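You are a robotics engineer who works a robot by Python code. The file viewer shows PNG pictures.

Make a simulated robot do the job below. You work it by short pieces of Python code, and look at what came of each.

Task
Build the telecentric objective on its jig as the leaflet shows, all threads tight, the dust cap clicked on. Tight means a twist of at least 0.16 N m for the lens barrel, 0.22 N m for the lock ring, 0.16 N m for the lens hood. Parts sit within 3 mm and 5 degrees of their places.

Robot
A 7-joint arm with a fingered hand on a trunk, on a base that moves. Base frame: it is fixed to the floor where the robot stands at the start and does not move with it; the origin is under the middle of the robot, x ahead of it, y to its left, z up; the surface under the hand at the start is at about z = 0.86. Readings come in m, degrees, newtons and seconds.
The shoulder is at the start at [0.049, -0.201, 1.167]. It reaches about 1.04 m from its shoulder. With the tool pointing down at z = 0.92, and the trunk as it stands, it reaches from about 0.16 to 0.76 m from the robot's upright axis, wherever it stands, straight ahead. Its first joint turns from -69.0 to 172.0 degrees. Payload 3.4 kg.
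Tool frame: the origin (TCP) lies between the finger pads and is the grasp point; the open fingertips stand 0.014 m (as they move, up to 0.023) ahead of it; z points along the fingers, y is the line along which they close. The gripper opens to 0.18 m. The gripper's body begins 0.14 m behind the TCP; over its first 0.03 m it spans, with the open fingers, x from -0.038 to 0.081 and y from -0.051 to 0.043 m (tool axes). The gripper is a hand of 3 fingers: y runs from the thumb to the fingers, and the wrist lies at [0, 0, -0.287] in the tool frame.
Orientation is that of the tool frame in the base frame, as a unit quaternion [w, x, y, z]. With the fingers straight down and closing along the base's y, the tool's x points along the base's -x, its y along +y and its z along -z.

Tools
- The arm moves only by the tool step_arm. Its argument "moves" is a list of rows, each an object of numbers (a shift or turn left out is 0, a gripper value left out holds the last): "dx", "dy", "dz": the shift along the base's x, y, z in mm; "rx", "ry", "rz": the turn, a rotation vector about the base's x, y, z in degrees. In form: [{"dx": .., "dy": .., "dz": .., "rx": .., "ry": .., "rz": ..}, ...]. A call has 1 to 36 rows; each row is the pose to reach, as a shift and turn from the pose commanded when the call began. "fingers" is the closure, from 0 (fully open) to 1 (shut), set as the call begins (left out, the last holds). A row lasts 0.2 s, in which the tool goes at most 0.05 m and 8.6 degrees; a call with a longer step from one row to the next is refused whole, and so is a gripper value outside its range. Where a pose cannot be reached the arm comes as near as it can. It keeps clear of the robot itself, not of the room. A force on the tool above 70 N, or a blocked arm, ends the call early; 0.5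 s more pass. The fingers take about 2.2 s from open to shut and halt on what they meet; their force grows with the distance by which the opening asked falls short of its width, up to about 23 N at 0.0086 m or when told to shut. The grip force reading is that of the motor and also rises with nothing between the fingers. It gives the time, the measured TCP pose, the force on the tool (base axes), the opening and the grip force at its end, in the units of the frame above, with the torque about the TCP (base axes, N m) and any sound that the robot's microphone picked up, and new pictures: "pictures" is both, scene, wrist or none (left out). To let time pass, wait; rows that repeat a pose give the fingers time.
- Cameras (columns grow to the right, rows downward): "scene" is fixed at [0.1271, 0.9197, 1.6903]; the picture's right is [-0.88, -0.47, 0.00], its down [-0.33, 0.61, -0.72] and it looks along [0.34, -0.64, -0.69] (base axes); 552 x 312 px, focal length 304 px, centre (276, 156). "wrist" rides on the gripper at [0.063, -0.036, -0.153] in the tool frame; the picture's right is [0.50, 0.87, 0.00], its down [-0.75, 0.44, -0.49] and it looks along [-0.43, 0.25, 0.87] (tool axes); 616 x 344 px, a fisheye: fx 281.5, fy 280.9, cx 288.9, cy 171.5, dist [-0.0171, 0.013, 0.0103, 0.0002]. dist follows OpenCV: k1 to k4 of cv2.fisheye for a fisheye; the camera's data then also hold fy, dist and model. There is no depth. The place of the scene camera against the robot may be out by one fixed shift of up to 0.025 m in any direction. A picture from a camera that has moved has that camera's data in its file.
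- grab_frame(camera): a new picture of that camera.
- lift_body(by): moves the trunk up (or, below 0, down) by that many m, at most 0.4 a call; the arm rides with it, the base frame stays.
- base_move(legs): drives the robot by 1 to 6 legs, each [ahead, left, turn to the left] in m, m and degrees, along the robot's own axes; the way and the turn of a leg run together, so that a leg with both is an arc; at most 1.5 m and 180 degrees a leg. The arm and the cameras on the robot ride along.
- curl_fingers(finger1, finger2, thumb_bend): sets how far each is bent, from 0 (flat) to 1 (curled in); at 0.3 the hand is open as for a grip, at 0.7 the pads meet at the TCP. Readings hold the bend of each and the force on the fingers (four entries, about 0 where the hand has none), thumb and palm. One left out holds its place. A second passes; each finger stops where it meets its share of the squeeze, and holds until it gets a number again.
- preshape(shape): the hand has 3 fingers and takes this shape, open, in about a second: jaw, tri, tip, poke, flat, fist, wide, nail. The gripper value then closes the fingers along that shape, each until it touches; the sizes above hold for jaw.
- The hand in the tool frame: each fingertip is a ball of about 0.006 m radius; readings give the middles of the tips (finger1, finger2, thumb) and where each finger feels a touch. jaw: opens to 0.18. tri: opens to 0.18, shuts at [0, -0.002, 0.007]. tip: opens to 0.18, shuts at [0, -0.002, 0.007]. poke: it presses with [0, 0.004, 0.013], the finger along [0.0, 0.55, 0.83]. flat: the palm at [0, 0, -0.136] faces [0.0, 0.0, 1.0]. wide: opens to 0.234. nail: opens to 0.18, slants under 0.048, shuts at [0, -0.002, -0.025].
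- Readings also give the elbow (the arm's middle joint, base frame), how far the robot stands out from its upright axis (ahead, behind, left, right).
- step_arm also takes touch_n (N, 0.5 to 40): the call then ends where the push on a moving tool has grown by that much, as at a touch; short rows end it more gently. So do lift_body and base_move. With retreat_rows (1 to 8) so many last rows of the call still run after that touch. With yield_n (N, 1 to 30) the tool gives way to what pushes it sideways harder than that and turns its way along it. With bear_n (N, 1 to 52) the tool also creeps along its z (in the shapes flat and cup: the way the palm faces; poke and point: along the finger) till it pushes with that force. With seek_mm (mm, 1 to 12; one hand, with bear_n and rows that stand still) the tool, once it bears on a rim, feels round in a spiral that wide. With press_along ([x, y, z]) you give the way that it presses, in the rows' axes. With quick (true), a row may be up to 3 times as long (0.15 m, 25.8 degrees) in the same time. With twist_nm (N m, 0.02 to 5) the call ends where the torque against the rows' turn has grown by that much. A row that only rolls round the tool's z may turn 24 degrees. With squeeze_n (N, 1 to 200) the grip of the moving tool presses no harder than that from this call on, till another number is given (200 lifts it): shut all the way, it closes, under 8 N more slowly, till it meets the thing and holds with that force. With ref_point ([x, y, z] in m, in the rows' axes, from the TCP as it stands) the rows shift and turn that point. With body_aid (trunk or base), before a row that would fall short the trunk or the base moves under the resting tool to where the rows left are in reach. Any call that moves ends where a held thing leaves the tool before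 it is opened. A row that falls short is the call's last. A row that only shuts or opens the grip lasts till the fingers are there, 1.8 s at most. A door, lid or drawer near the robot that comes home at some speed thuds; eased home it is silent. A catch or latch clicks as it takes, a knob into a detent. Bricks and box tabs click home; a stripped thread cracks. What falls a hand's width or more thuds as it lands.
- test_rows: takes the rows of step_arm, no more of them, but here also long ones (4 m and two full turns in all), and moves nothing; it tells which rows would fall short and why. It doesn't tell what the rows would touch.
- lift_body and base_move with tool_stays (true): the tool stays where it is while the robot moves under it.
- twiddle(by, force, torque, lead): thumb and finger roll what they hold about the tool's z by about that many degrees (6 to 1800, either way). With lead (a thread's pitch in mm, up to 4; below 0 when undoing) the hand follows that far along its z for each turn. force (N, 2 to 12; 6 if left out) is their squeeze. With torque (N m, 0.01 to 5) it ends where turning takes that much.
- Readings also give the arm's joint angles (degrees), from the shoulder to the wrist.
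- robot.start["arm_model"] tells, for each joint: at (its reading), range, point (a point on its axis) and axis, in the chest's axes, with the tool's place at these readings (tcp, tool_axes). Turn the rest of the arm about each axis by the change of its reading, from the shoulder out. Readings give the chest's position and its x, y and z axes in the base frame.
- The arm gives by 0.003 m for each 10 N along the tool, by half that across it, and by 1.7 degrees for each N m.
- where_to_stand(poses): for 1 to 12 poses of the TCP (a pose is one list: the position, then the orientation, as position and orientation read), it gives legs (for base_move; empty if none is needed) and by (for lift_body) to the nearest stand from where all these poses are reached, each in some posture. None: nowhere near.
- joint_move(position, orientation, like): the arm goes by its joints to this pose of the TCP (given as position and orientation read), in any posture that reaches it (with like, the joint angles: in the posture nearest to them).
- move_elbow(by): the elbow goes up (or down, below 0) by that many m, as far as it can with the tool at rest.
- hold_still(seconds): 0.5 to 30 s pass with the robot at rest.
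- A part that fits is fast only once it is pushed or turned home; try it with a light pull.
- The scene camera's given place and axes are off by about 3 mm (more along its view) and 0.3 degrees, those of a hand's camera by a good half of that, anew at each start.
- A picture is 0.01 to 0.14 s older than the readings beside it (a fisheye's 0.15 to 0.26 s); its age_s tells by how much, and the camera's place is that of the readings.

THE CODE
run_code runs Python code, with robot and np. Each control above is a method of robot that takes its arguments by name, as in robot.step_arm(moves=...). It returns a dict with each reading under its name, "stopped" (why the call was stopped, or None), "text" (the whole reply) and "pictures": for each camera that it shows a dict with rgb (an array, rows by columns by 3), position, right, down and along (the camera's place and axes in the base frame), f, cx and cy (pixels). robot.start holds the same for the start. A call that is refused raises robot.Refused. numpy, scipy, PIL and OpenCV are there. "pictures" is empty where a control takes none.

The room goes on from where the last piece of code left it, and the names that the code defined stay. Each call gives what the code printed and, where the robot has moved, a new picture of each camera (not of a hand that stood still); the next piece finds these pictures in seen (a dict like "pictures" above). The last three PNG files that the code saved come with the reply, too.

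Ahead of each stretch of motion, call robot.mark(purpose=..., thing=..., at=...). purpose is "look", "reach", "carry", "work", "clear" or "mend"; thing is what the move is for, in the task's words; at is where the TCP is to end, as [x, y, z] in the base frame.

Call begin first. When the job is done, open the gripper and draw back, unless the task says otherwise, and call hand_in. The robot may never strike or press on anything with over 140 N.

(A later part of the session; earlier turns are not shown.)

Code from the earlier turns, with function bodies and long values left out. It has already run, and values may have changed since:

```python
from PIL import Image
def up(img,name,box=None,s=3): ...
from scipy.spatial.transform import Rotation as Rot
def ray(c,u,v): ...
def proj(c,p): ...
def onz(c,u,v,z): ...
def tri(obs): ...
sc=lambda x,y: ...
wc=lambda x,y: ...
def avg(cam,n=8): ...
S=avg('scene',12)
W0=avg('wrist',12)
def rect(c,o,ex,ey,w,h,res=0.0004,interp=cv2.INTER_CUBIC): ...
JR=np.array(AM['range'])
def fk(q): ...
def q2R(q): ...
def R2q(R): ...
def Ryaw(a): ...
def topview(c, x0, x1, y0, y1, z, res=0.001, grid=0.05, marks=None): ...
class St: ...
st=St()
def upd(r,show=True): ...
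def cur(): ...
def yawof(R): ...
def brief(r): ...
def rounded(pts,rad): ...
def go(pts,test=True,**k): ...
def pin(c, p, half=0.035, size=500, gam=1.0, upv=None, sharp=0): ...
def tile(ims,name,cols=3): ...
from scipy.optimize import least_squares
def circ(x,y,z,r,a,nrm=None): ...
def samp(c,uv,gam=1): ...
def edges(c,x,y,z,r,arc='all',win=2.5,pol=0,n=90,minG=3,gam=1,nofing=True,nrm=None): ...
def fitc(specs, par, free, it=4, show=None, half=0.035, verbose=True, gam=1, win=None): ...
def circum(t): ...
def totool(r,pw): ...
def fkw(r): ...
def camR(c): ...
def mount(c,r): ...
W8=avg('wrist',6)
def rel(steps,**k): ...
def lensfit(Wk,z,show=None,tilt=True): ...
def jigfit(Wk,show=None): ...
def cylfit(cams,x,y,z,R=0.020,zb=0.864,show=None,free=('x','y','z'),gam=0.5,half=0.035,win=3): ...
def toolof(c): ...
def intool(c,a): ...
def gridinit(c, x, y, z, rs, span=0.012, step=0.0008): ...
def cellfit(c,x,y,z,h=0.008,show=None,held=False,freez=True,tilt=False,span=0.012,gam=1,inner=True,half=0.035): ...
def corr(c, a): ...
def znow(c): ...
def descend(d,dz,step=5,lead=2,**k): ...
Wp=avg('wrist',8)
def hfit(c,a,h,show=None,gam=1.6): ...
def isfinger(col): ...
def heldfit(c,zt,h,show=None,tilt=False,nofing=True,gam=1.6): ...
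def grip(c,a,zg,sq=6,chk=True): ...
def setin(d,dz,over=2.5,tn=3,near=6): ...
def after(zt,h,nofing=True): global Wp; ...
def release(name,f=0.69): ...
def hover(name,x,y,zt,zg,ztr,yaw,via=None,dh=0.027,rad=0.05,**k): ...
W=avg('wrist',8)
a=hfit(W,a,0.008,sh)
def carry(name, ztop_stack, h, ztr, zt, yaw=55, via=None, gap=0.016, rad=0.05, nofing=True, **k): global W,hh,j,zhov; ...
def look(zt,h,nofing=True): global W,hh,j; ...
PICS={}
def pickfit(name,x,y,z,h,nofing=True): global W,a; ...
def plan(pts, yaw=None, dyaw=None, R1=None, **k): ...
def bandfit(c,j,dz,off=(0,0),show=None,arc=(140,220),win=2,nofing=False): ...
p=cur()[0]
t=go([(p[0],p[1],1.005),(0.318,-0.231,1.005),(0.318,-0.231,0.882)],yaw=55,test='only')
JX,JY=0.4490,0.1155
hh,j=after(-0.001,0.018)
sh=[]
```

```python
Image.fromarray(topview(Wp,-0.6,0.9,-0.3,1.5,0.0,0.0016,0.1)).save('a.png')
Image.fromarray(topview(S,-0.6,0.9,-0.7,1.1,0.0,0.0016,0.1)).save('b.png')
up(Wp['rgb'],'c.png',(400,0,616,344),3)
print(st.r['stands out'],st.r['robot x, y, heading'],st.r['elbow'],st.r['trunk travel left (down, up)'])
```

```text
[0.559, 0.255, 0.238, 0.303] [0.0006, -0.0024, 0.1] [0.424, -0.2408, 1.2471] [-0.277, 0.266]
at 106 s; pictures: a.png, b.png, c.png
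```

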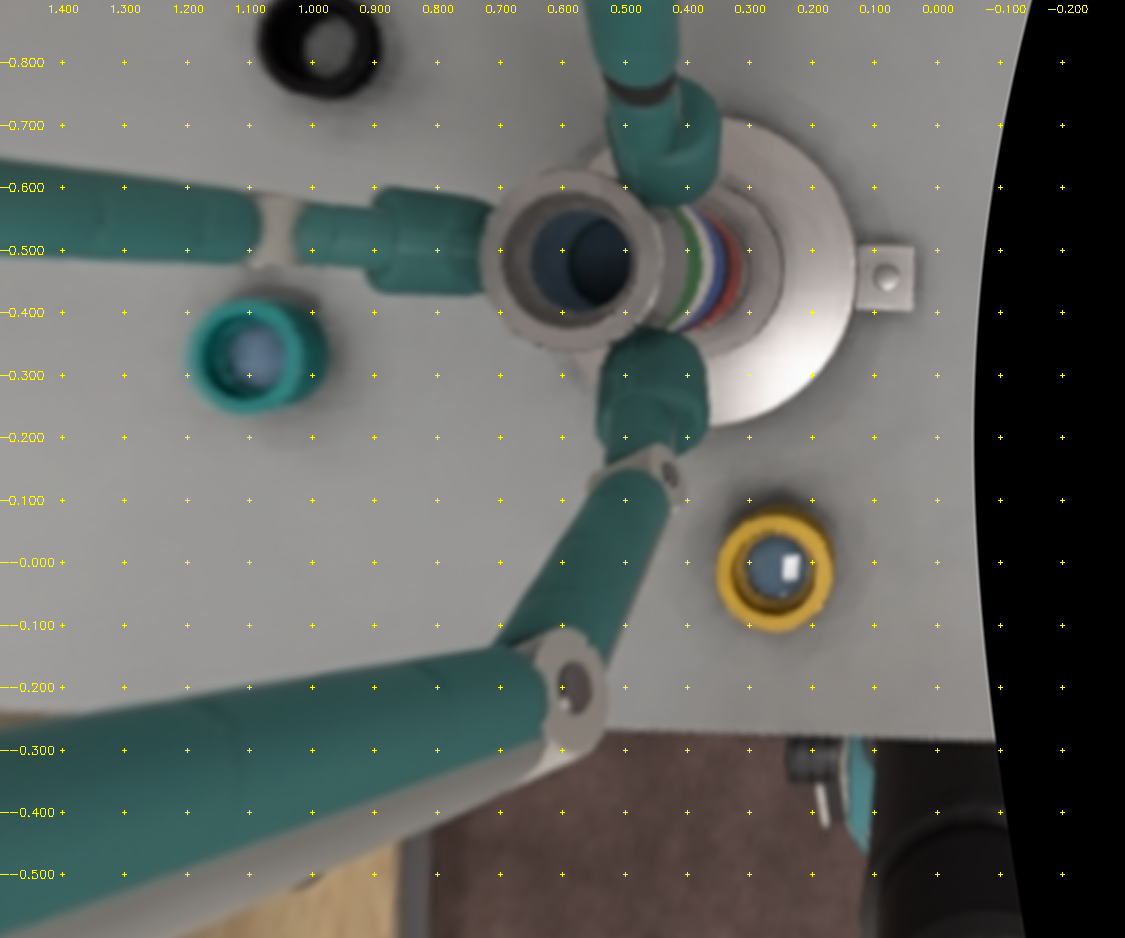

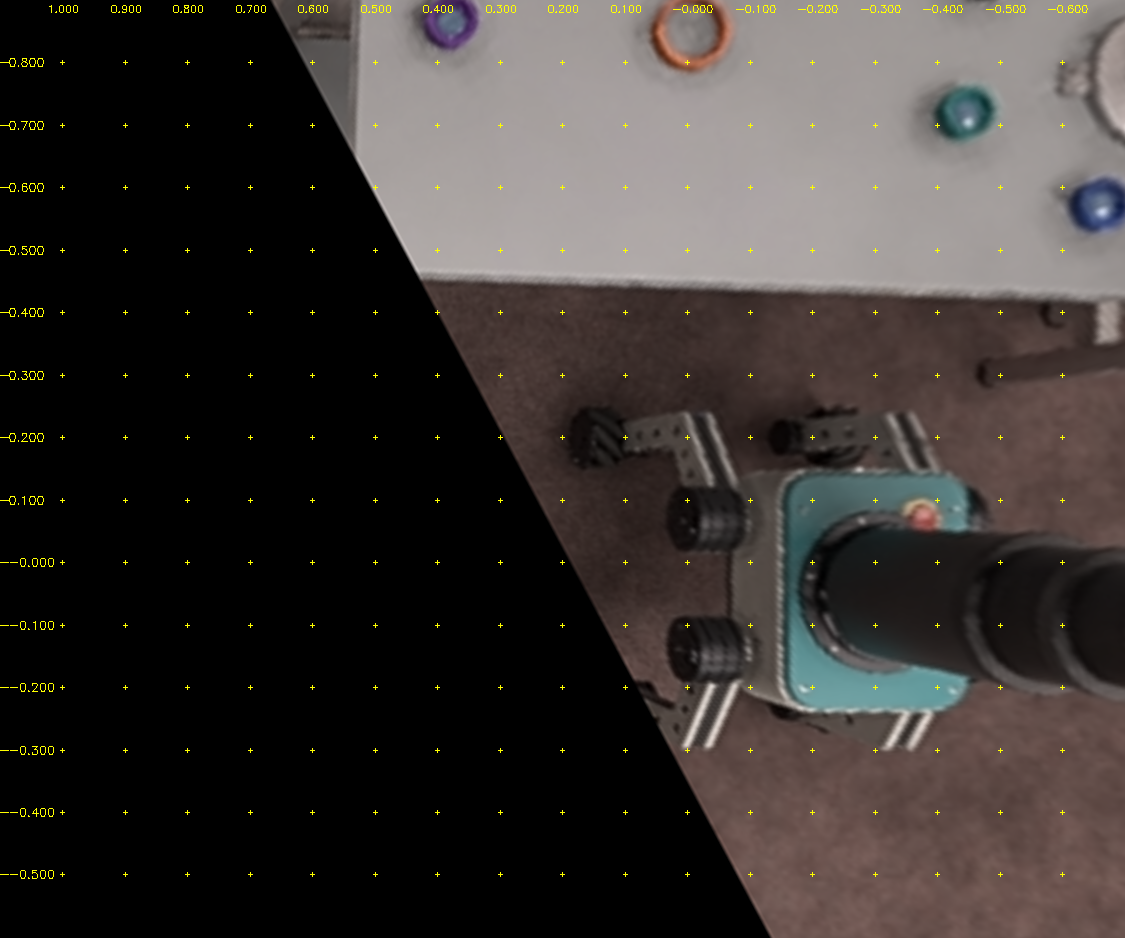

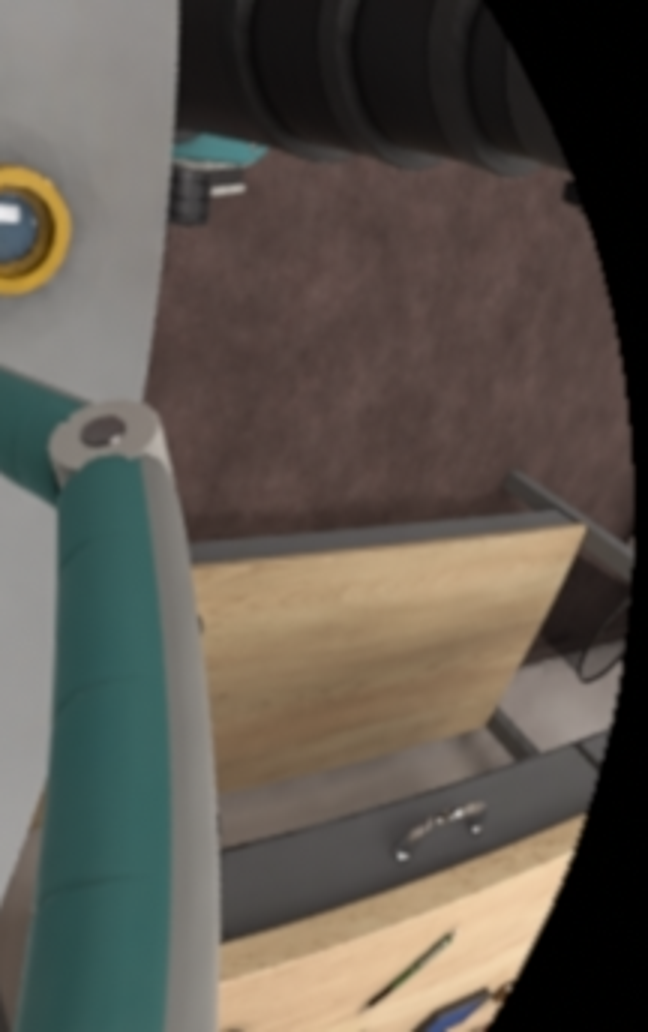

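```python
print('foot',onz(Wp,571,157.5,0))
for z in (0.1,0.15,0.2): print('shelf edge',z,onz(Wp,470,182,z),onz(Wp,580,173,z))
for z in (0.7,0.75,0.8): print('handle',z,onz(Wp,548,271,z))
up(PICS['white2']['rgb'],'a.png',(330,200,616,344),4)
up(W0['rgb'],'b.png',(430,0,616,240),4)
print(tri([(Wp,548,271),(W8,555,287)]))
for base in ([0.0,0.40],[0.03,0.42],[0.05,0.42],[0.08,0.45]):
    pass
```

```text
foot [-1.4008  0.7317  0.    ]
shelf edge 0.1 [-0.4     0.7565  0.1   ] [-1.4283  0.7976  0.1   ]
shelf edge 0.15 [-0.3586  0.7214  0.15  ] [-1.3364  0.7604  0.15  ]
shelf edge 0.2 [-0.3172  0.6863  0.2   ] [-1.2444  0.7233  0.2   ]
handle 0.7 [-0.4558  0.7857  0.7   ]
handle 0.75 [-0.3482  0.6966  0.75  ]
handle 0.8 [-0.2406  0.6076  0.8   ]
(array([-0.2319,  0.6084,  0.8002]), [0.0065, 0.0065])
at 106 s; pictures: a.png, b.png
```

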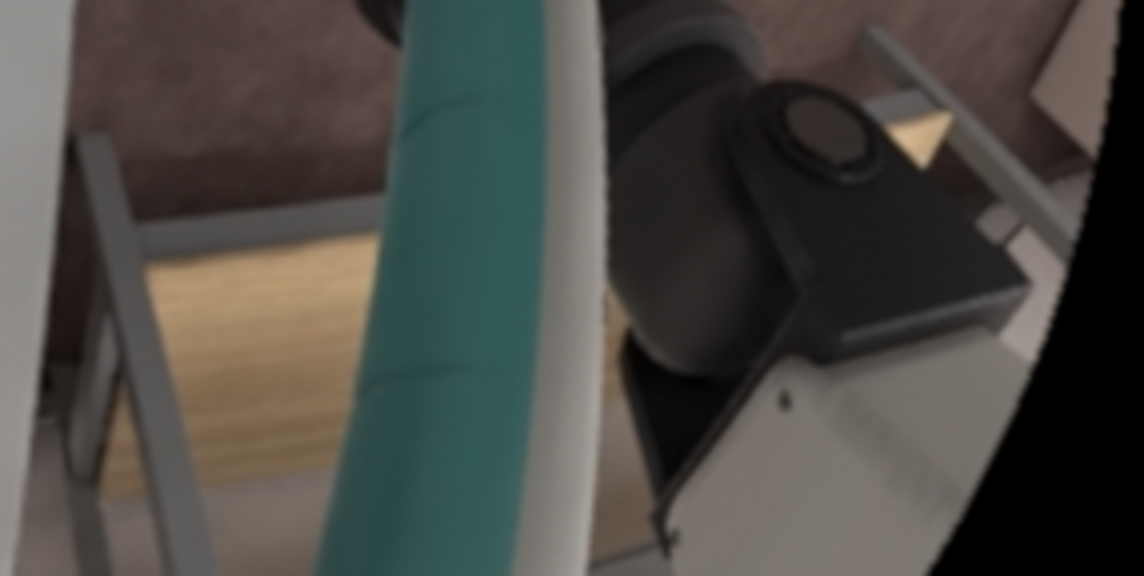

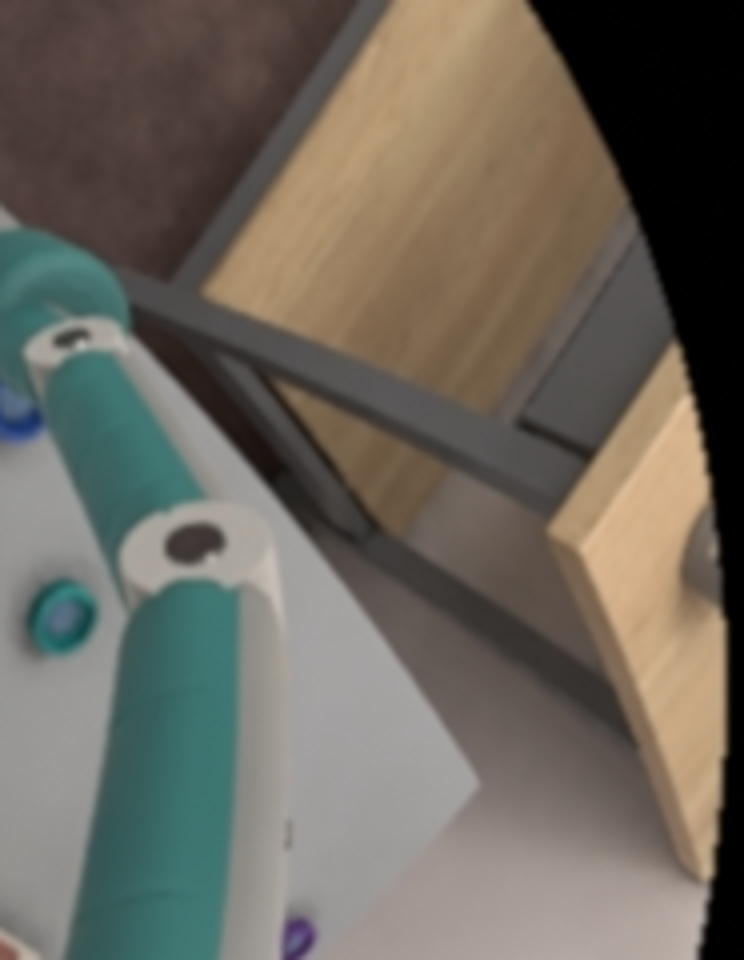

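```python
Ww=PICS['white2']
print('near foot',onz(Ww,330+78/4,200+137/4,0),onz(Ww,330+105/4,200+133/4,0))
print('shelf corner',tri([(Ww,330+147/4,200+266/4),(W0,430+203/4,293/4)]))
for z in (0.85,0.9,0.95): print('top corner',z,onz(W0,430+582/4,550/4,z),onz(W0,430+548/4,528/4,z-0.04))
print('leg line',[onz(W0,430+560/4,490/4,z) for z in (0.7,0.75,0.8)])
print('table corner',onz(W0,430+480/4,783/4,0.86))
# own IK for stands
def chest(bx,by,hd,dz=0):
    Rz=Rot.from_euler('z',hd,degrees=True).as_matrix()
    return np.array([bx,by,0])+Rz@np.array([0.032,0,1.171+dz]),Rz@np.array(robot.start['chest axes']).T
def ik(p,R,stand,qi=None):
    cp,cR=chest(*stand);pl=cR.T@(np.array(p)-cp)+np.array([-0.003,0.004,0.003]);Rl=cR.T@R
    qi=np.array([103,20,-95,90,-82,88,100.]) if qi is None else qi
    def f(q):
        a,b,_,_=fk(q);return np.r_[(a-pl)*1000,np.degrees(Rot.from_matrix(b@Rl.T).as_rotvec())*5,0.02*(q[2]+95)]
    o=least_squares(f,np.clip(qi,JR[:,0]+1,JR[:,1]-1),bounds=(JR[:,0],JR[:,1]));return o.x.round(0),round(float(np.linalg.norm(o.fun[:6])),1)
for stand in [(0.06,0.36,0),(0.06,0.33,15),(0.08,0.30,20),(0.05,0.28,30),(0.1,0.35,0),(0.1,0.33,15)]:
    print(stand)
    for n,p in dict(purple=(0.492,0.67,0.876),jig=(0.449,0.115,0.98),jigH=(0.449,0.115,1.06),black2=(0.53,0.252,0.875),teal=(0.418,0.27,0.876),yellow=(0.345,0.09,0.876),hood=(0.706,0.592,0.88),whitering=(0.597,0.598,0.875)).items():
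        print('  ',n,*ik(p,Ryaw(55+stand[2]),stand))
```

```text
near foot [0.0882 0.6924 0.    ] [0.0525 0.6902 0.    ]
shelf corner (array([0.043 , 0.6911, 0.2336]), [0.0023, 0.0023])
top corner 0.85 [0.1181 0.6732 0.85  ] [0.1148 0.6777 0.81  ]
top corner 0.9 [0.1453 0.5924 0.9   ] [0.1403 0.6025 0.86  ]
top corner 0.95 [0.1725 0.5115 0.95  ] [0.1658 0.5272 0.91  ]
leg line [array([0.0272, 0.8238, 0.7   ]), array([0.0551, 0.7501, 0.75  ]), array([0.083 , 0.6764, 0.8   ])]
table corner [0.2976 0.7479 0.86  ]
(0.06, 0.36, 0)
   purple [ 99. -19. -95.  61. -84.  86. 115.] 0.0
   jig [114.  69. -95. 122. -78.  97.  89.] 0.0
   jigH [124.  66. -95. 118. -69. 104.  88.] 0.0
   black2 [ 99.  44. -95. 109. -88.  87. 100.] 0.0
   teal [ 99.  44. -95. 127. -89.  87. 118.] 0.0
   yellow [100.  86. -95. 141. -90.  89.  90.] 0.0
   hood [ 96. -23. -91.  16. -88.  90.  74.] 1.0
   whitering [ 98. -10. -95.  56. -85.  87. 101.] 0.0
(0.06, 0.33, 15)
   purple [ 98.  -6. -95.  67. -85.  86. 107.] 0.0
   jig [118.  86. -95. 131. -77. 102.  81.] 0.0
   jigH [130.  82. -95. 126. -68. 110.  83.] 0.0
   black2 [ 99.  59. -95. 117. -89.  87.  93.] 0.0
   teal [ 99.  57. -95. 135. -90.  87. 113.] 0.0
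   yellow [ 123.  104. -116.  144.  -90.   97.   76.] 23.6
   hood [ 97.  -1. -95.  37. -85.  88.  73.] 0.0
   whitering [ 98.   5. -95.  65. -86.  87.  94.] 0.0
(0.08, 0.3, 20)
   purple [ 98.  -4. -95.  67. -85.  86. 106.] 0.0
   jig [120.  89. -95. 137. -75. 103.  85.] 0.0
   jigH [133.  84. -95. 131. -65. 111.  87.] 0.0
   black2 [ 99.  62. -95. 122. -89.  88.  95.] 0.0
   teal [ 99.  56. -95. 138. -90.  87. 117.] 0.0
   yellow [ 149.  113. -137.  144.  -90.  110.   75.] 51.6
   hood [ 97.   4. -95.  43. -85.  88.  75.] 0.0
   whitering [ 98.   8. -95.  67. -86.  87.  94.] 0.0
(0.05, 0.28, 30)
   purple [ 98.   6. -95.  67. -86.  87.  96.] 0.0
   jig [123.  99. -95. 136. -77. 108.  75.] 0.0
   jigH [ 93.  93. -54. 131. -66. 115.  78.] 0.1
   black2 [ 99.  72. -95. 122. -90.  88.  85.] 0.0
   teal [ 99.  66. -95. 138. -90.  88. 107.] 0.0
   yellow [ 133.  120. -119.  144.  -90.  109.   64.] 49.7
   hood [ 97.  14. -95.  43. -85.  88.  64.] 0.0
   whitering [ 98.  18. -95.  67. -86.  87.  84.] 0.0
(0.1, 0.35, 0)
   purple [ 99. -20. -95.  65. -84.  86. 121.] 0.0
   jig [116.  71. -95. 129. -76.  97.  94.] 0.0
   jigH [127.  68. -95. 124. -67. 103.  93.] 0.0
   black2 [ 99.  44. -95. 116. -89.  87. 106.] 0.0
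   teal [100.  42. -95. 133. -89.  86. 126.] 0.0
   yellow [ 99.  87. -95. 144. -89.  90.  92.] 16.7
   hood [ 97. -17. -95.  33. -84.  88.  86.] 0.0
   whitering [ 98. -10. -95.  63. -85.  86. 108.] 0.0
(0.1, 0.33, 15)
   purple [ 99.  -6. -95.  73. -85.  86. 113.] 0.0
   jig [120.  89. -95. 137. -75. 103.  85.] 0.0
   jigH [133.  84. -95. 132. -65. 111.  87.] 0.0
   black2 [ 99.  60. -95. 124. -90.  87.  99.] 0.0
   teal [ 99.  55. -95. 140. -90.  87. 121.] 0.0
   yellow [ 144.  114. -131.  144.  -90.  109.   73.] 50.1
   hood [ 98.   3. -95.  50. -85.  88.  82.] 0.0
   whitering [ 98.   6. -95.  72. -86.  86. 101.] 0.0
at 106 s; pictures: none, as the robot has not moved
```

```python
def drive(x,y,hd,**k):
    bx,by,h=st.r['robot x, y, heading'];th=np.radians(hd-h);m=np.radians(h)+th/2
    d=np.array([[np.cos(m),np.sin(m)],[-np.sin(m),np.cos(m)]])@np.array([x-bx,y-by])/np.sinc(th/2/np.pi)
    r=upd(robot.base_move(legs=[[float(d[0]),float(d[1]),float(hd-h)]],**k));print(r['robot x, y, heading'],r['stands out'],r['chest position']);return r
release('silver spacer',0.68)
p=cur()[0]
r=go([(p[0],p[1],1.01)],test=False,v=0.03)
robot.mark(purpose='reach',thing='purple lens',at=[0.492,0.67,0.877])
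r=drive(0.06,0.33,13)
```

```text
t 108.5 stop None p [0.4504 0.1127 1.0091] yaw 54.9 tilt [0.1  0.05] F [-0.2, 0.1, 0.5] T [0.03, 0.0, -0.01] w 0.0572 g 0.0
   q [111.2, 10.5, -90.1, 89.9, -74.8, 92.8, 115.0] ff [0.0, 0.0, 0.0, 0.0, 0.0, 0.0] tips [[0.0298, 0.0174, 0.007], [-0.0309, 0.0185, 0.0061], [-0.0002, -0.0347, 0.0071]]
   | joints allow a turn about the tool's z of: [60.0, -280.0]
t 111.3 stop None p [0.4745 0.549  1.0092] yaw 67.7 tilt [0.03 0.16] F [-0.2, 0.0, 0.2] T [-0.03, -0.01, 0.01] w 0.0572 g 0.1
   q [111.2, 10.3, -90.1, 89.8, -74.8, 92.8, 115.0] ff [0.1, 0.0, 0.0, 0.0, 0.1, 0.1] tips [[0.0298, 0.0174, 0.007], [-0.0309, 0.0185, 0.0061], [-0.0002, -0.0347, 0.0071]]
[0.0566, 0.3393, 13.0] [0.559, 0.256, 0.252, 0.301] [0.0937, 0.3429, 1.1696]
at 111 s; pictures: scene, wrist
```

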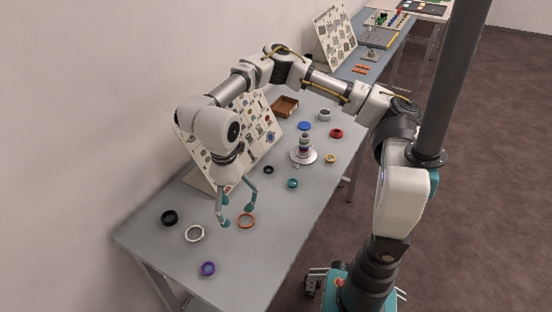

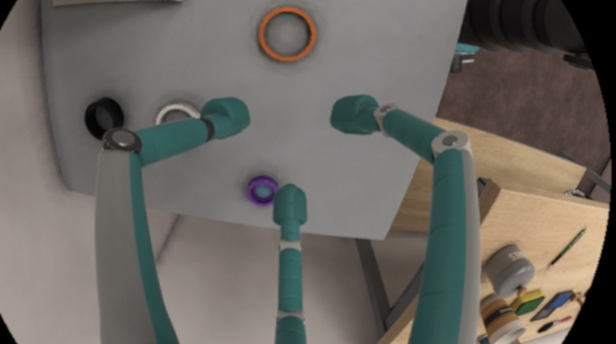

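```python
WL=avg('wrist',8);PICS['left']=WL
g=onz(WL,262,191,0.875);print(g,onz(WL,287.5,34,0.868),onz(WL,104,118,0.885))
robot.mark(purpose='reach',thing='purple lens',at=[float(g[0]),float(g[1]),0.877])
r=go([(g[0],g[1],0.97),(g[0],g[1],0.902)],yaw=68,rad=0.07,hold=3)
pickfit('purple',g[0],g[1],0.875,0.012)
```

```text
[0.4912 0.6718 0.875 ] [0.4843 0.4853 0.868 ] [0.6941 0.5905 0.885 ]
test(10 rows): every row is in reach
fingertips at the last pose, as now bent (base frame): [[0.464, 0.651, 0.895], [0.486, 0.707, 0.895], [0.524, 0.66, 0.895]]
t 113.4 stop None p [0.4901 0.6733 0.9019] yaw 68.2 tilt [ 0.13 -0.19] F [0.0, -0.8, -0.1] T [0.02, 0.01, 0.01] w 0.0572 g 0.1
   q [102.6, -7.7, -96.6, 66.8, -80.8, 86.0, 108.5] ff [0.0, 0.0, 0.0, 0.1, 0.0, 0.0] tips [[0.0298, 0.0174, 0.007], [-0.0309, 0.0185, 0.0061], [-0.0002, -0.0347, 0.0071]]
   | mean force: [-0.09, 0.1, -0.09]
   | joints allow a turn about the tool's z of: [60.0, -280.0]
{'x': 0.4914, 'y': 0.67491, 'z': 0.87364, 'R': 0.02, 'ri': 0.0151, 'h': 0.01282} n [43, 90, 21] med|res| px 0.11
[-1.5907  0.815  29.4043] [0.4915 0.6731 0.903 ]
at 113 s; pictures: scene, wrist, a.png
```

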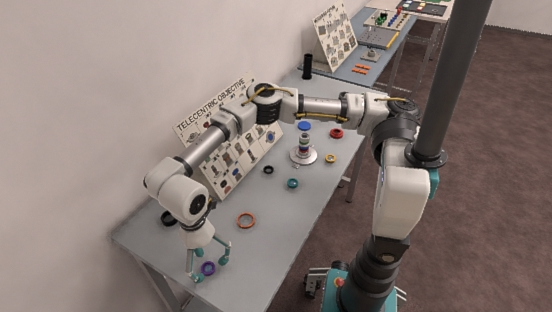

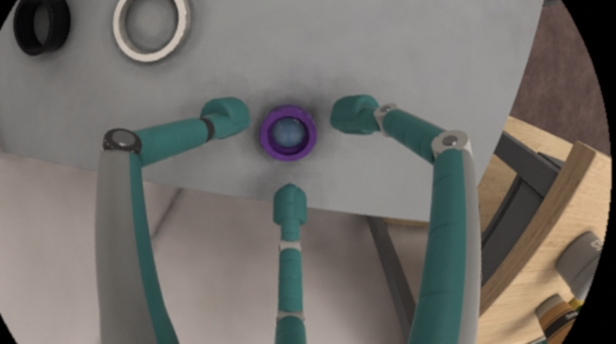

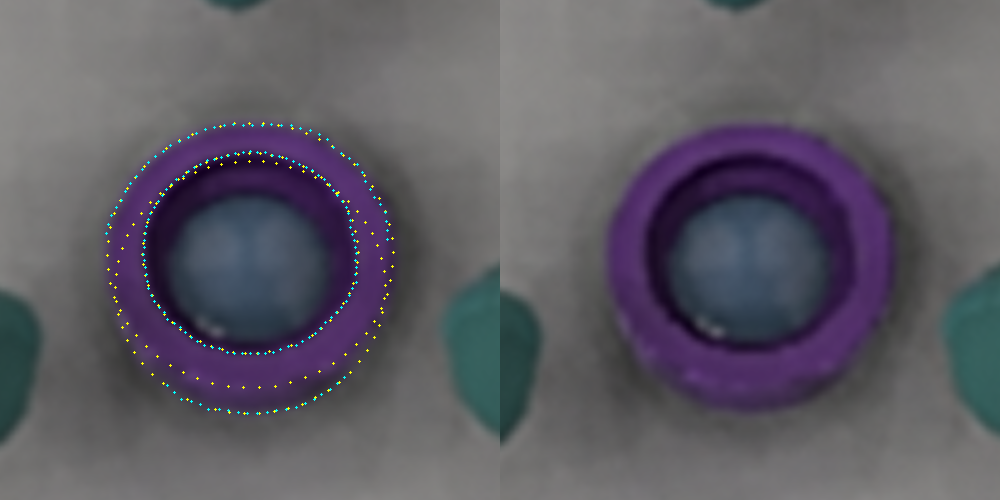

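```python
def atstand(pw,stand):
    # where the hand must be now, so that it is at pw once the base stands at stand
    bx,by,h=st.r['robot x, y, heading'];rot=lambda a:np.array([[np.cos(np.radians(a)),-np.sin(np.radians(a))],[np.sin(np.radians(a)),np.cos(np.radians(a))]])
    return np.array([bx,by])+rot(h-stand[2])@(np.array(pw[:2])-np.array(stand[:2]))
if grip(W,a,0.8767):
    B=(0.05,0.05,0.0);q=atstand((JX,JY),B);p=cur()[0]
    robot.mark(purpose='carry',thing='purple lens',at=[JX,JY,0.978])
    r=go([(p[0],p[1],0.96),(q[0],q[1],1.03)],yaw=68,rad=0.06,test=False)
    r=drive(*B)
    r=go([(JX,JY,1.02),(JX,JY,0.9945)],yaw=55,rad=0.01,v=0.02,hold=3,test=False)
    look(0.001,0.012)
    sh=[]
    for dz in (65,77): o=bandfit(W,j,dz,show=sh,win=1.5)
    tile(sh,'b.png')
```

```text
corr [0.0014 0.8512]
t 115.4 stop None p [0.4908 0.6746 0.8784] yaw 68.2 tilt [ 0.06 -0.09] F [0.1, 0.5, -1.0] T [0.02, -0.05, -0.04] w 0.0572 g 0.1
   q [100.7, -8.0, -97.9, 66.5, -82.1, 84.2, 108.4] ff [0.1, 0.0, 0.0, 0.0, 0.0, 0.1] tips [[0.0298, 0.0174, 0.007], [-0.0309, 0.0185, 0.0061], [-0.0002, -0.0347, 0.0071]]
   | joints allow a turn about the tool's z of: [60.0, -280.0]
still there? 0.90
t 116.9 stop None p [0.4905 0.6747 0.8782] yaw 68.2 tilt [ 0.13 -0.19] F [-0.5, -0.1, 0.5] T [0.01, -0.02, -0.02] w 0.0377 g 5.9
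   q [100.7, -8.1, -97.9, 66.5, -82.1, 84.2, 108.5] ff [5.4, 5.7, 0.1, 0.0, 5.7, 0.1] tips [[0.0223, 0.0133, 0.0065], [-0.0204, 0.0111, 0.0069], [0.0008, -0.0241, 0.0076]]
   | mean force: [0.16, 0.31, 0.01]
   | touch: [[0.0181, 0.01, 0.007], [-0.0159, 0.0091, 0.007], [0.0005, -0.0191, 0.0069]]
   | joints allow a turn about the tool's z of: [60.0, -280.0]
t 119.4 stop None p [0.4311 0.4909 1.0294] yaw 67.7 tilt [-0.06  0.1 ] F [-0.3, 0.4, -0.3] T [-0.02, -0.03, -0.02] w 0.0377 g 6.0
   q [112.9, 17.3, -87.2, 103.1, -72.0, 94.0, 121.9] ff [5.5, 5.7, 0.0, 0.0, 5.6, 0.1] tips [[0.0223, 0.0133, 0.0065], [-0.0204, 0.0111, 0.0069], [0.0008, -0.0241, 0.0076]]
   | touch: [[0.0169, 0.0097, 0.0065], [-0.0161, 0.0096, 0.0071], [0.0, -0.0194, 0.0066]]
   | joints allow a turn about the tool's z of: [90.0, -290.0]
t 122.0 stop None p [0.4501 0.1169 1.0282] yaw 54.8 tilt [-0.05  0.1 ] F [-0.6, 0.5, 0.7] T [0.04, 0.02, -0.03] w 0.0377 g 5.9
   q [112.9, 17.4, -87.2, 103.1, -72.0, 94.0, 121.9] ff [5.4, 5.7, 0.0, 0.0, 5.6, 0.0] tips [[0.0223, 0.0133, 0.0065], [-0.0204, 0.0111, 0.0069], [0.0008, -0.0241, 0.0076]]
   | touch: [[0.0183, 0.0099, 0.0072], [-0.0157, 0.009, 0.0072], [-0.0002, -0.02, 0.0065]]
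[0.0518, 0.0524, -0.1] [0.514, 0.277, 0.257, 0.347] [0.0859, 0.0479, 1.1695]
t 123.7 stop None p [0.4488 0.1167 0.9946] yaw 54.8 tilt [-0.1  -0.05] F [1.0, 0.0, -0.4] T [0.01, 0.03, -0.02] w 0.0377 g 6.3
   q [110.3, 17.7, -89.2, 105.2, -74.9, 91.6, 123.0] ff [5.3, 5.8, 0.0, 0.0, 5.6, 0.1] tips [[0.0223, 0.0133, 0.0065], [-0.0204, 0.0111, 0.0069], [0.0008, -0.0241, 0.0076]]
   | mean force: [0.03, -0.04, -0.62]
   | touch: [[0.0184, 0.0101, 0.0069], [-0.016, 0.0091, 0.0063], [-0.0006, -0.0206, 0.0069]]
   | joints allow a turn about the tool's z of: [50.0, -290.0]
held: scale z [0.4465 0.1167 0.9902] [1.6524 1.2656 3.0164] | fixed z [0.4465 0.1156 0.9922] [2.5633 0.7031 1.0052] | tilt deg [-0.4 -0. ]
tips (array([0.0016, 0.0003]), np.float64(0.024454220721924803))
{'x': 0.44962, 'y': 0.11576, 'z': 0.86832, 'R': 0.055} n [27] med|res| px 0.09
rel jig mm [ -3.0802   0.9177 121.864 ]
rel jig mm [ -3.1406  -0.1512 123.8751]
band at 65 rel jig [ 0.7001 -0.2747]
band at 77 rel jig [ 0.3602 -0.6675]
at 124 s; pictures: scene, wrist, a.png, b.png
```

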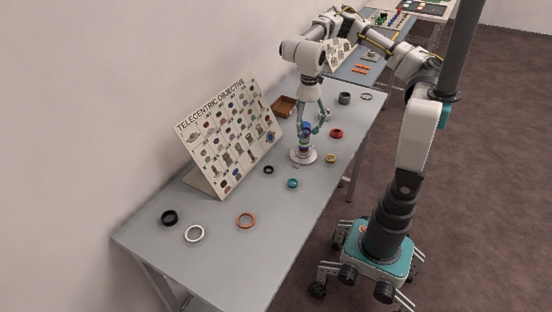

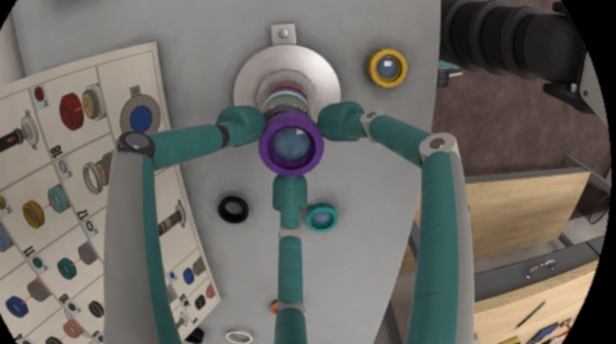

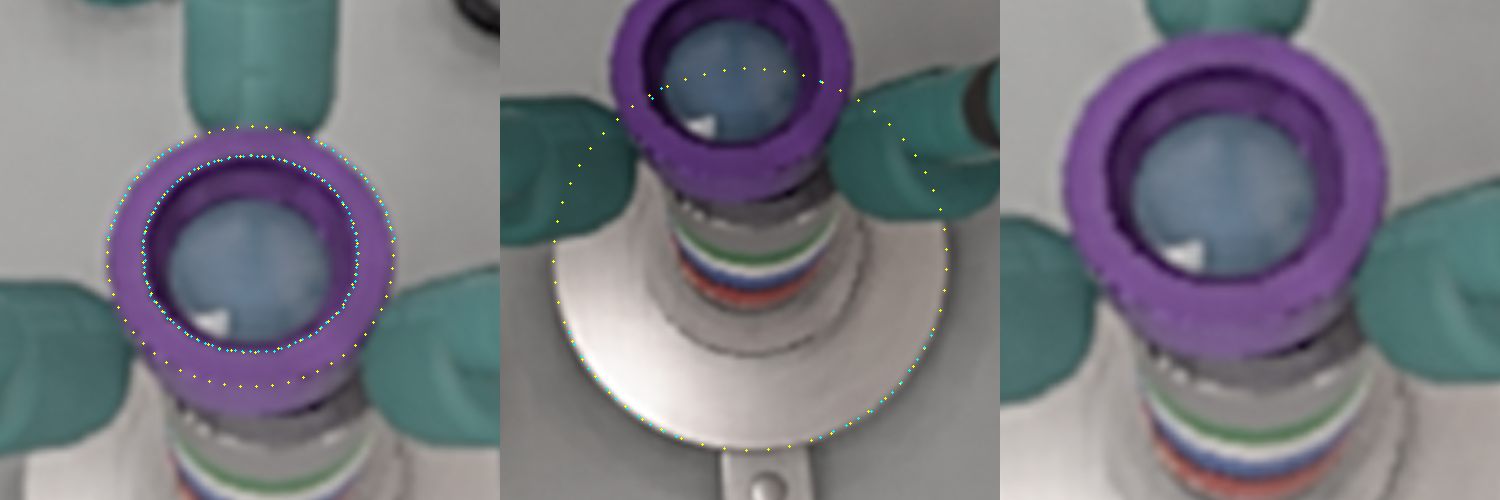

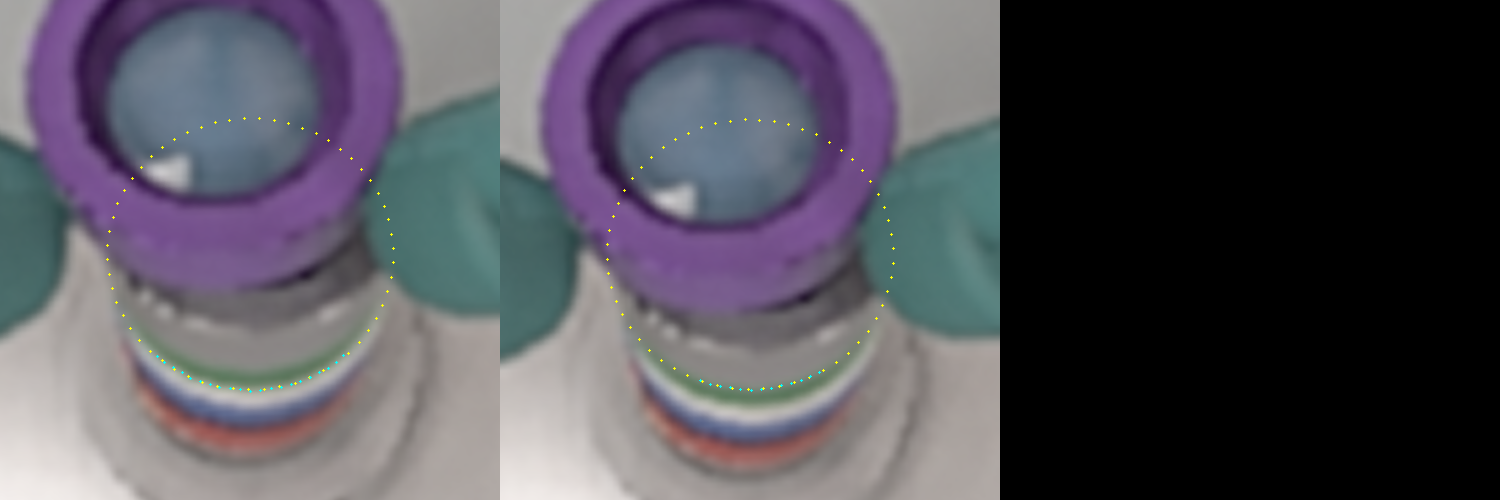

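```python
r=setin((3.0,-1.3),-14.0,over=2.5)
hh,j=after(0.003,0.012)
sh=[]
for dz in (65,77,95.4): o=bandfit(Wp,j,dz,show=sh,win=1.5)
tile(sh,'b.png')
```

```text
t 125.5 stop None p [0.4507 0.1138 0.9788] yaw 54.8 tilt [-0.1  -0.05] F [-0.5, -0.1, 0.3] T [0.0, 0.0, 0.01] w 0.0378 g 6.0
   q [109.1, 18.2, -90.1, 105.7, -76.5, 90.6, 122.7] ff [5.2, 5.9, 0.1, 0.0, 5.8, 0.0] tips [[0.0211, 0.0129, 0.0078], [-0.0204, 0.0111, 0.0069], [0.0008, -0.0241, 0.0076]]
   | touch: [[0.0176, 0.0098, 0.0072], [-0.0174, 0.0086, 0.0074], [0.0, -0.0195, 0.0073]]
   | joints allow a turn about the tool's z of: [50.0, -290.0]
held: scale z [0.4505 0.1126 0.9761] [1.3499 1.1887 2.9376] | fixed z [0.4505 0.1126 0.976 ] [1.3242 1.2071 3.004 ] | tilt deg [-0.4 -0.1]
{'x': 0.44987, 'y': 0.11387, 'z': 0.86854, 'R': 0.055} n [28] med|res| px 0.09
rel jig mm [  0.6578  -1.2683 107.5444]
rel jig mm [  0.6574  -1.2368 107.4779]
band at 65 rel jig [ 0.5168 -0.7089]
band at 77 rel jig [ 0.3319 -1.3171]
band at 95.4 rel jig [ 0.8208 -1.5118]
at 126 s; pictures: scene, wrist, a.png, b.png
```

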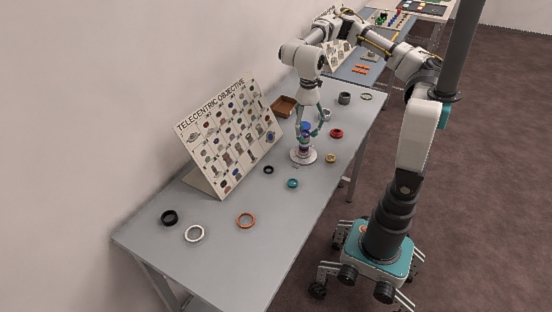

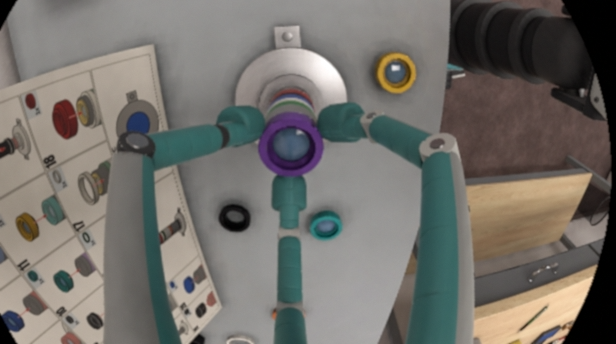

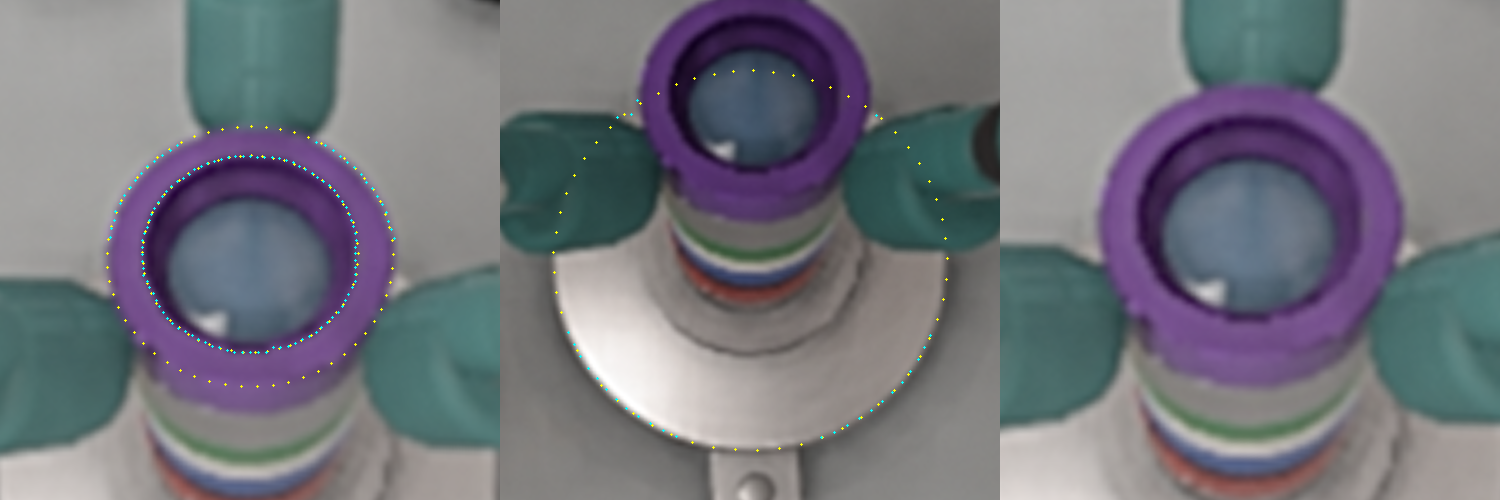

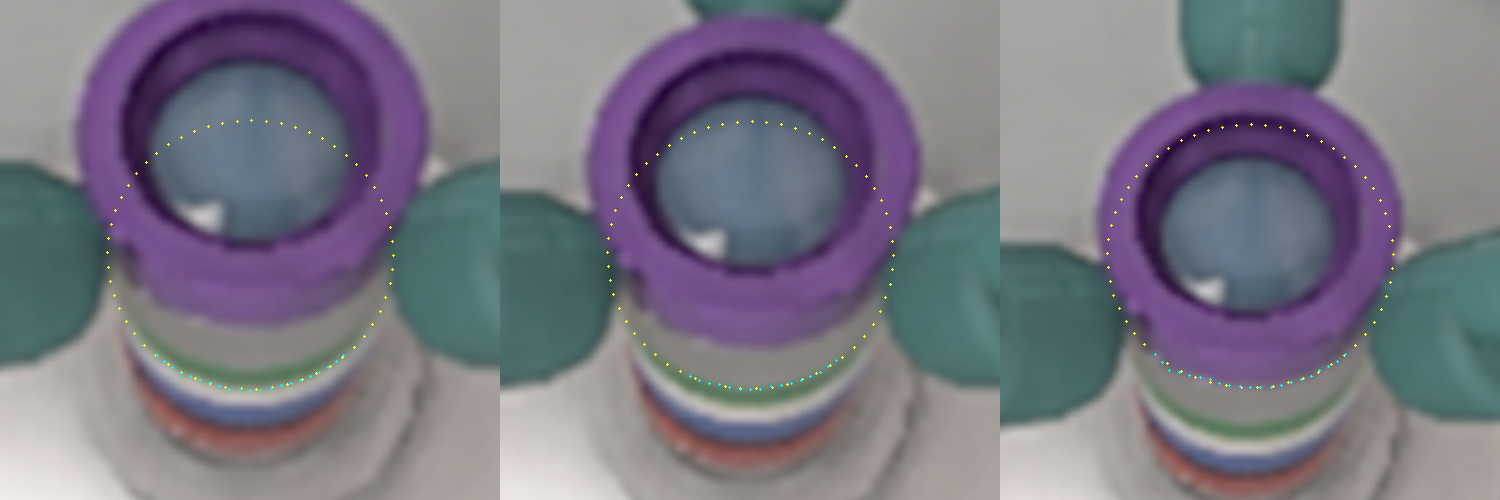

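```python
release('purple lens',0.68)
r=hover('black spacer',0.531,0.253,0.871,0.875,1.02,45,rad=0.04,test=False)
pickfit('black2',0.531,0.253,0.871,0.007)
up(W['rgb'],'b.png',None,2.5)
```

```text
t 129.6 stop None p [0.5321 0.2535 0.8993] yaw 45.3 tilt [-0.04  0.11] F [-0.9, -0.3, 0.2] T [0.0, -0.04, 0.03] w 0.0561 g 0.0
   q [102.8, -2.9, -96.9, 74.9, -81.2, 85.0, 121.7] ff [0.0, 0.0, 0.0, 0.1, 0.0, 0.0] tips [[0.03, 0.0169, 0.0079], [-0.0301, 0.0173, 0.008], [-0.0003, -0.035, 0.0082]]
   | mean force: [0.12, 0.09, 0.03]
   | joints allow a turn about the tool's z of: [50.0, -290.0]
{'x': 0.53022, 'y': 0.25249, 'z': 0.87043, 'R': 0.02, 'ri': 0.0151, 'h': 0.00798} n [43, 89, 23] med|res| px 0.19
[ 2.1418  0.8054 28.7691] [0.5323 0.2534 0.8992]
at 130 s; pictures: scene, wrist, a.png, b.png
```

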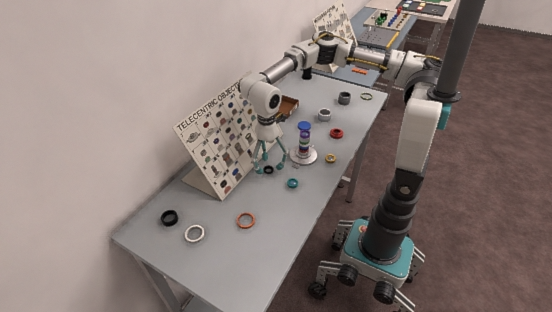

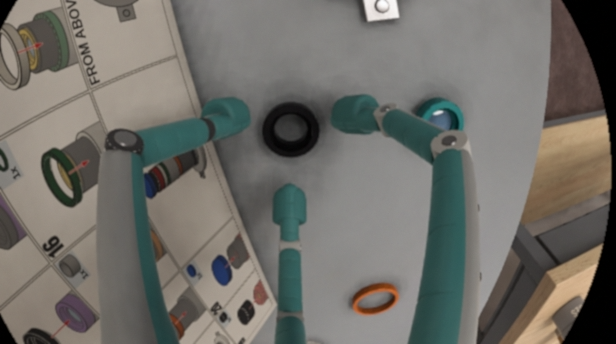

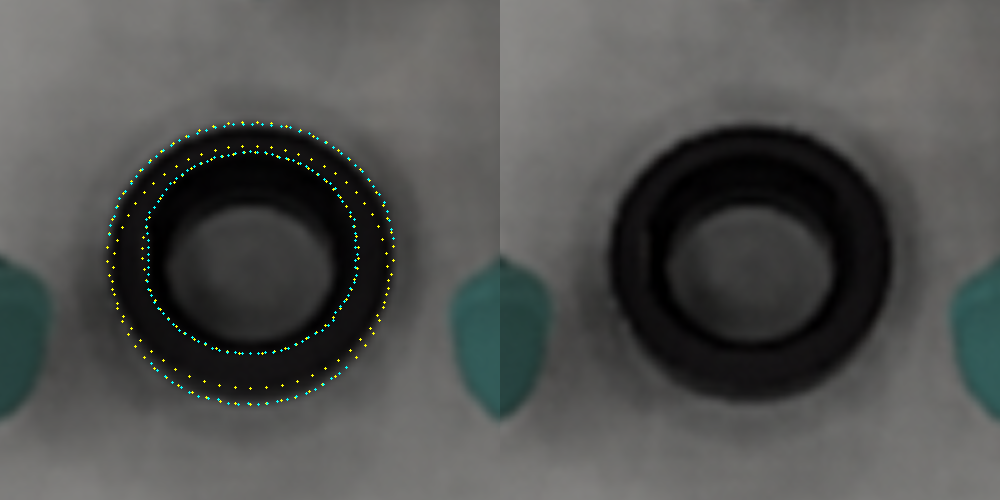

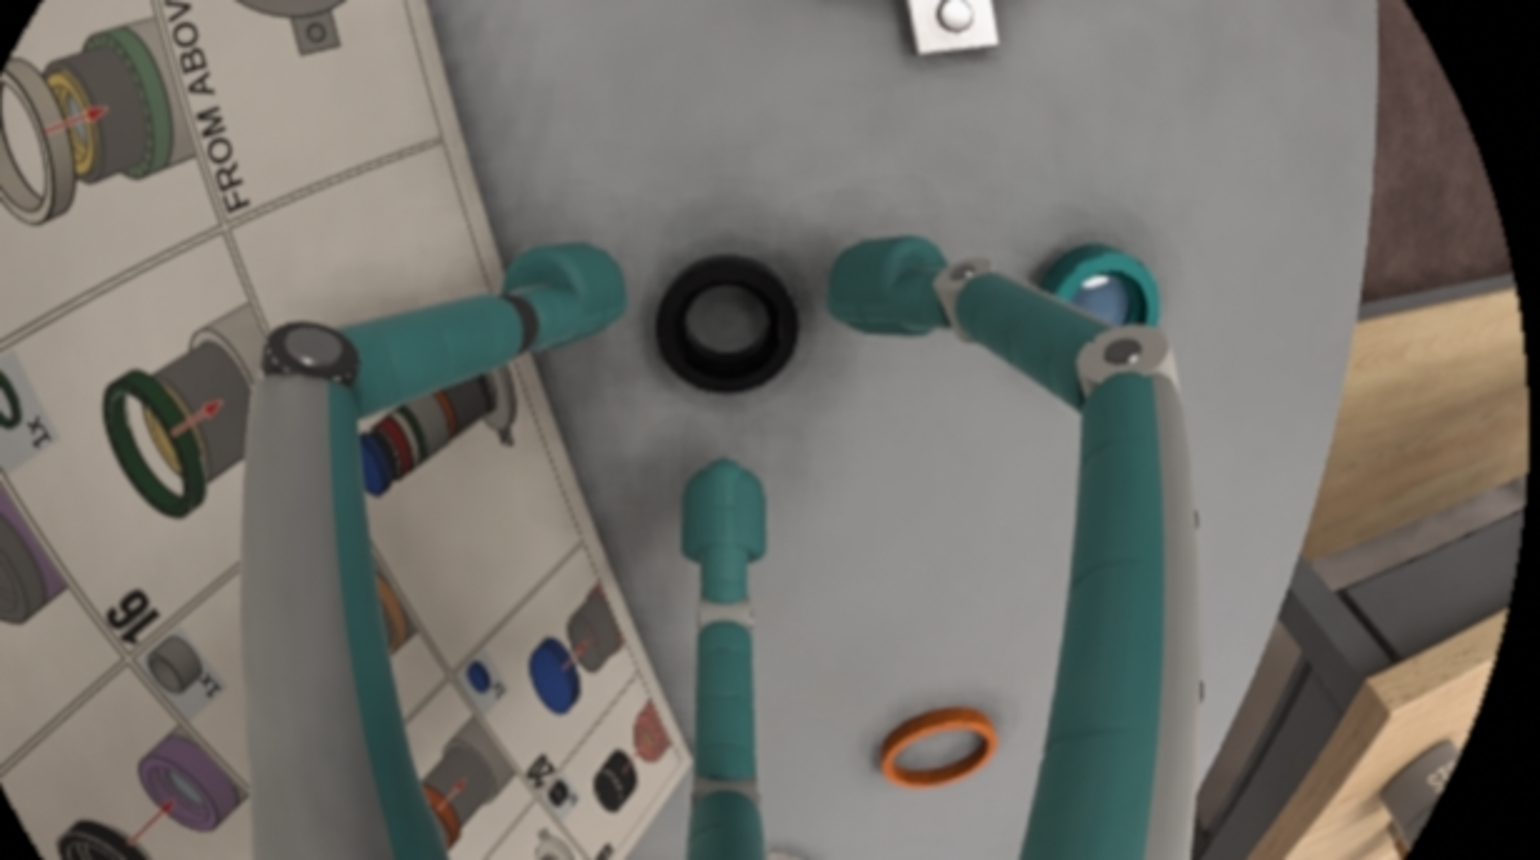

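```python
def jigfit(Wk,show=None):
    # near arcs only once the held part hides the far side
    p=toolof(Wk)[0]
    arc=[(100,160),(200,260)]+([(-70,-20),(20,70)] if p[2]<0.96 else [])
    return fitc([dict(c=Wk,r='R',arc=arc,win=4)],dict(x=0.4492,y=0.1155,z=0.8695,R=0.055),['x','y','z'],it=8,show=show,half=0.07)
JX,JY=0.4495,0.1150
if grip(W,a,0.8753):
    carry('black spacer',0.977,0.008,1.03,0.004,rad=0.04)
    sh=[]
    for dz in (65,77,95.4): o=bandfit(W,j,dz,show=sh,win=1.5)
    tile(sh,'b.png')
```

```text
corr [-2.2873 -1.875 ]
t 131.3 stop None p [0.5303 0.2527 0.8747] yaw 45.3 tilt [-0.11 -0.04] F [-0.8, 0.6, 1.6] T [-0.02, 0.1, 0.0] w 0.0562 g 0.1
   q [101.0, -2.8, -98.2, 75.6, -82.6, 83.3, 122.3] ff [1.6, 0.0, 0.0, 0.0, 0.0, 0.0] tips [[0.0318, 0.0183, 0.0077], [-0.0301, 0.0173, 0.008], [-0.0003, -0.035, 0.0082]]
   | touch: [[0.0318, 0.0173, 0.0159], -, -]
   | joints allow a turn about the tool's z of: [50.0, -290.0]
still there? 0.91
t 132.2 stop None p [0.5307 0.2523 0.8749] yaw 45.3 tilt [-0.11 -0.04] F [-1.0, -0.9, 3.5] T [-0.05, 0.03, 0.03] w 0.0331 g 2.2
   q [101.0, -2.8, -98.2, 75.6, -82.6, 83.3, 122.2] ff [2.6, 1.0, 0.0, 0.0, 2.4, 0.1] tips [[0.0225, 0.013, 0.0084], [-0.0226, 0.0136, 0.0064], [-0.0004, -0.0213, 0.008]]
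   | mean force: [-0.16, 0.03, 1.78]
   | touch: [[0.0213, 0.0121, 0.012], [-0.0183, 0.0117, 0.0066], [0.0006, -0.0195, 0.0126]]
   | joints allow a turn about the tool's z of: [50.0, -290.0]
t 135.8 stop None p [0.4491 0.1158 1.0031] yaw 54.8 tilt [-0.15  0.05] F [-0.2, -0.2, -0.4] T [0.0, -0.03, 0.02] w 0.0341 g 4.2
   q [110.4, 18.0, -88.0, 105.1, -74.6, 92.7, 123.0] ff [2.6, 4.7, 0.0, 0.1, 3.0, 0.0] tips [[0.0204, 0.0127, 0.0065], [-0.0227, 0.0129, 0.0069], [0.0003, -0.0184, 0.0069]]
   | mean force: [-0.1, -0.09, -0.46]
   | touch: [[0.018, 0.0118, 0.0056], [-0.0179, 0.012, 0.0073], [-0.0013, -0.015, 0.0065]]
   | joints allow a turn about the tool's z of: [50.0, -290.0]
held: scale z [0.4431 0.1189 1.0004] [-0.1755  6.1196  3.3913] | fixed z [0.4431 0.1192 0.9997] [-0.4136  6.282   4.0091] | tilt deg [-0.1 -0.5]
tips (array([-0.0012,  0.0046]), np.float64(0.023055117015021824))
{'x': 0.44947, 'y': 0.11599, 'z': 0.86954, 'R': 0.055} n [32] med|res| px 0.09
rel jig mm [ -6.3235   2.9611 130.8244]
rel jig mm [ -6.3192   3.2498 130.2068]
band at 65 rel jig [ 0.3652 -1.1658]
band at 77 rel jig [ 0.2937 -1.5591]
band at 95.4 rel jig [0.5018 1.3902]
at 136 s; pictures: scene, wrist, a.png, b.png
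```

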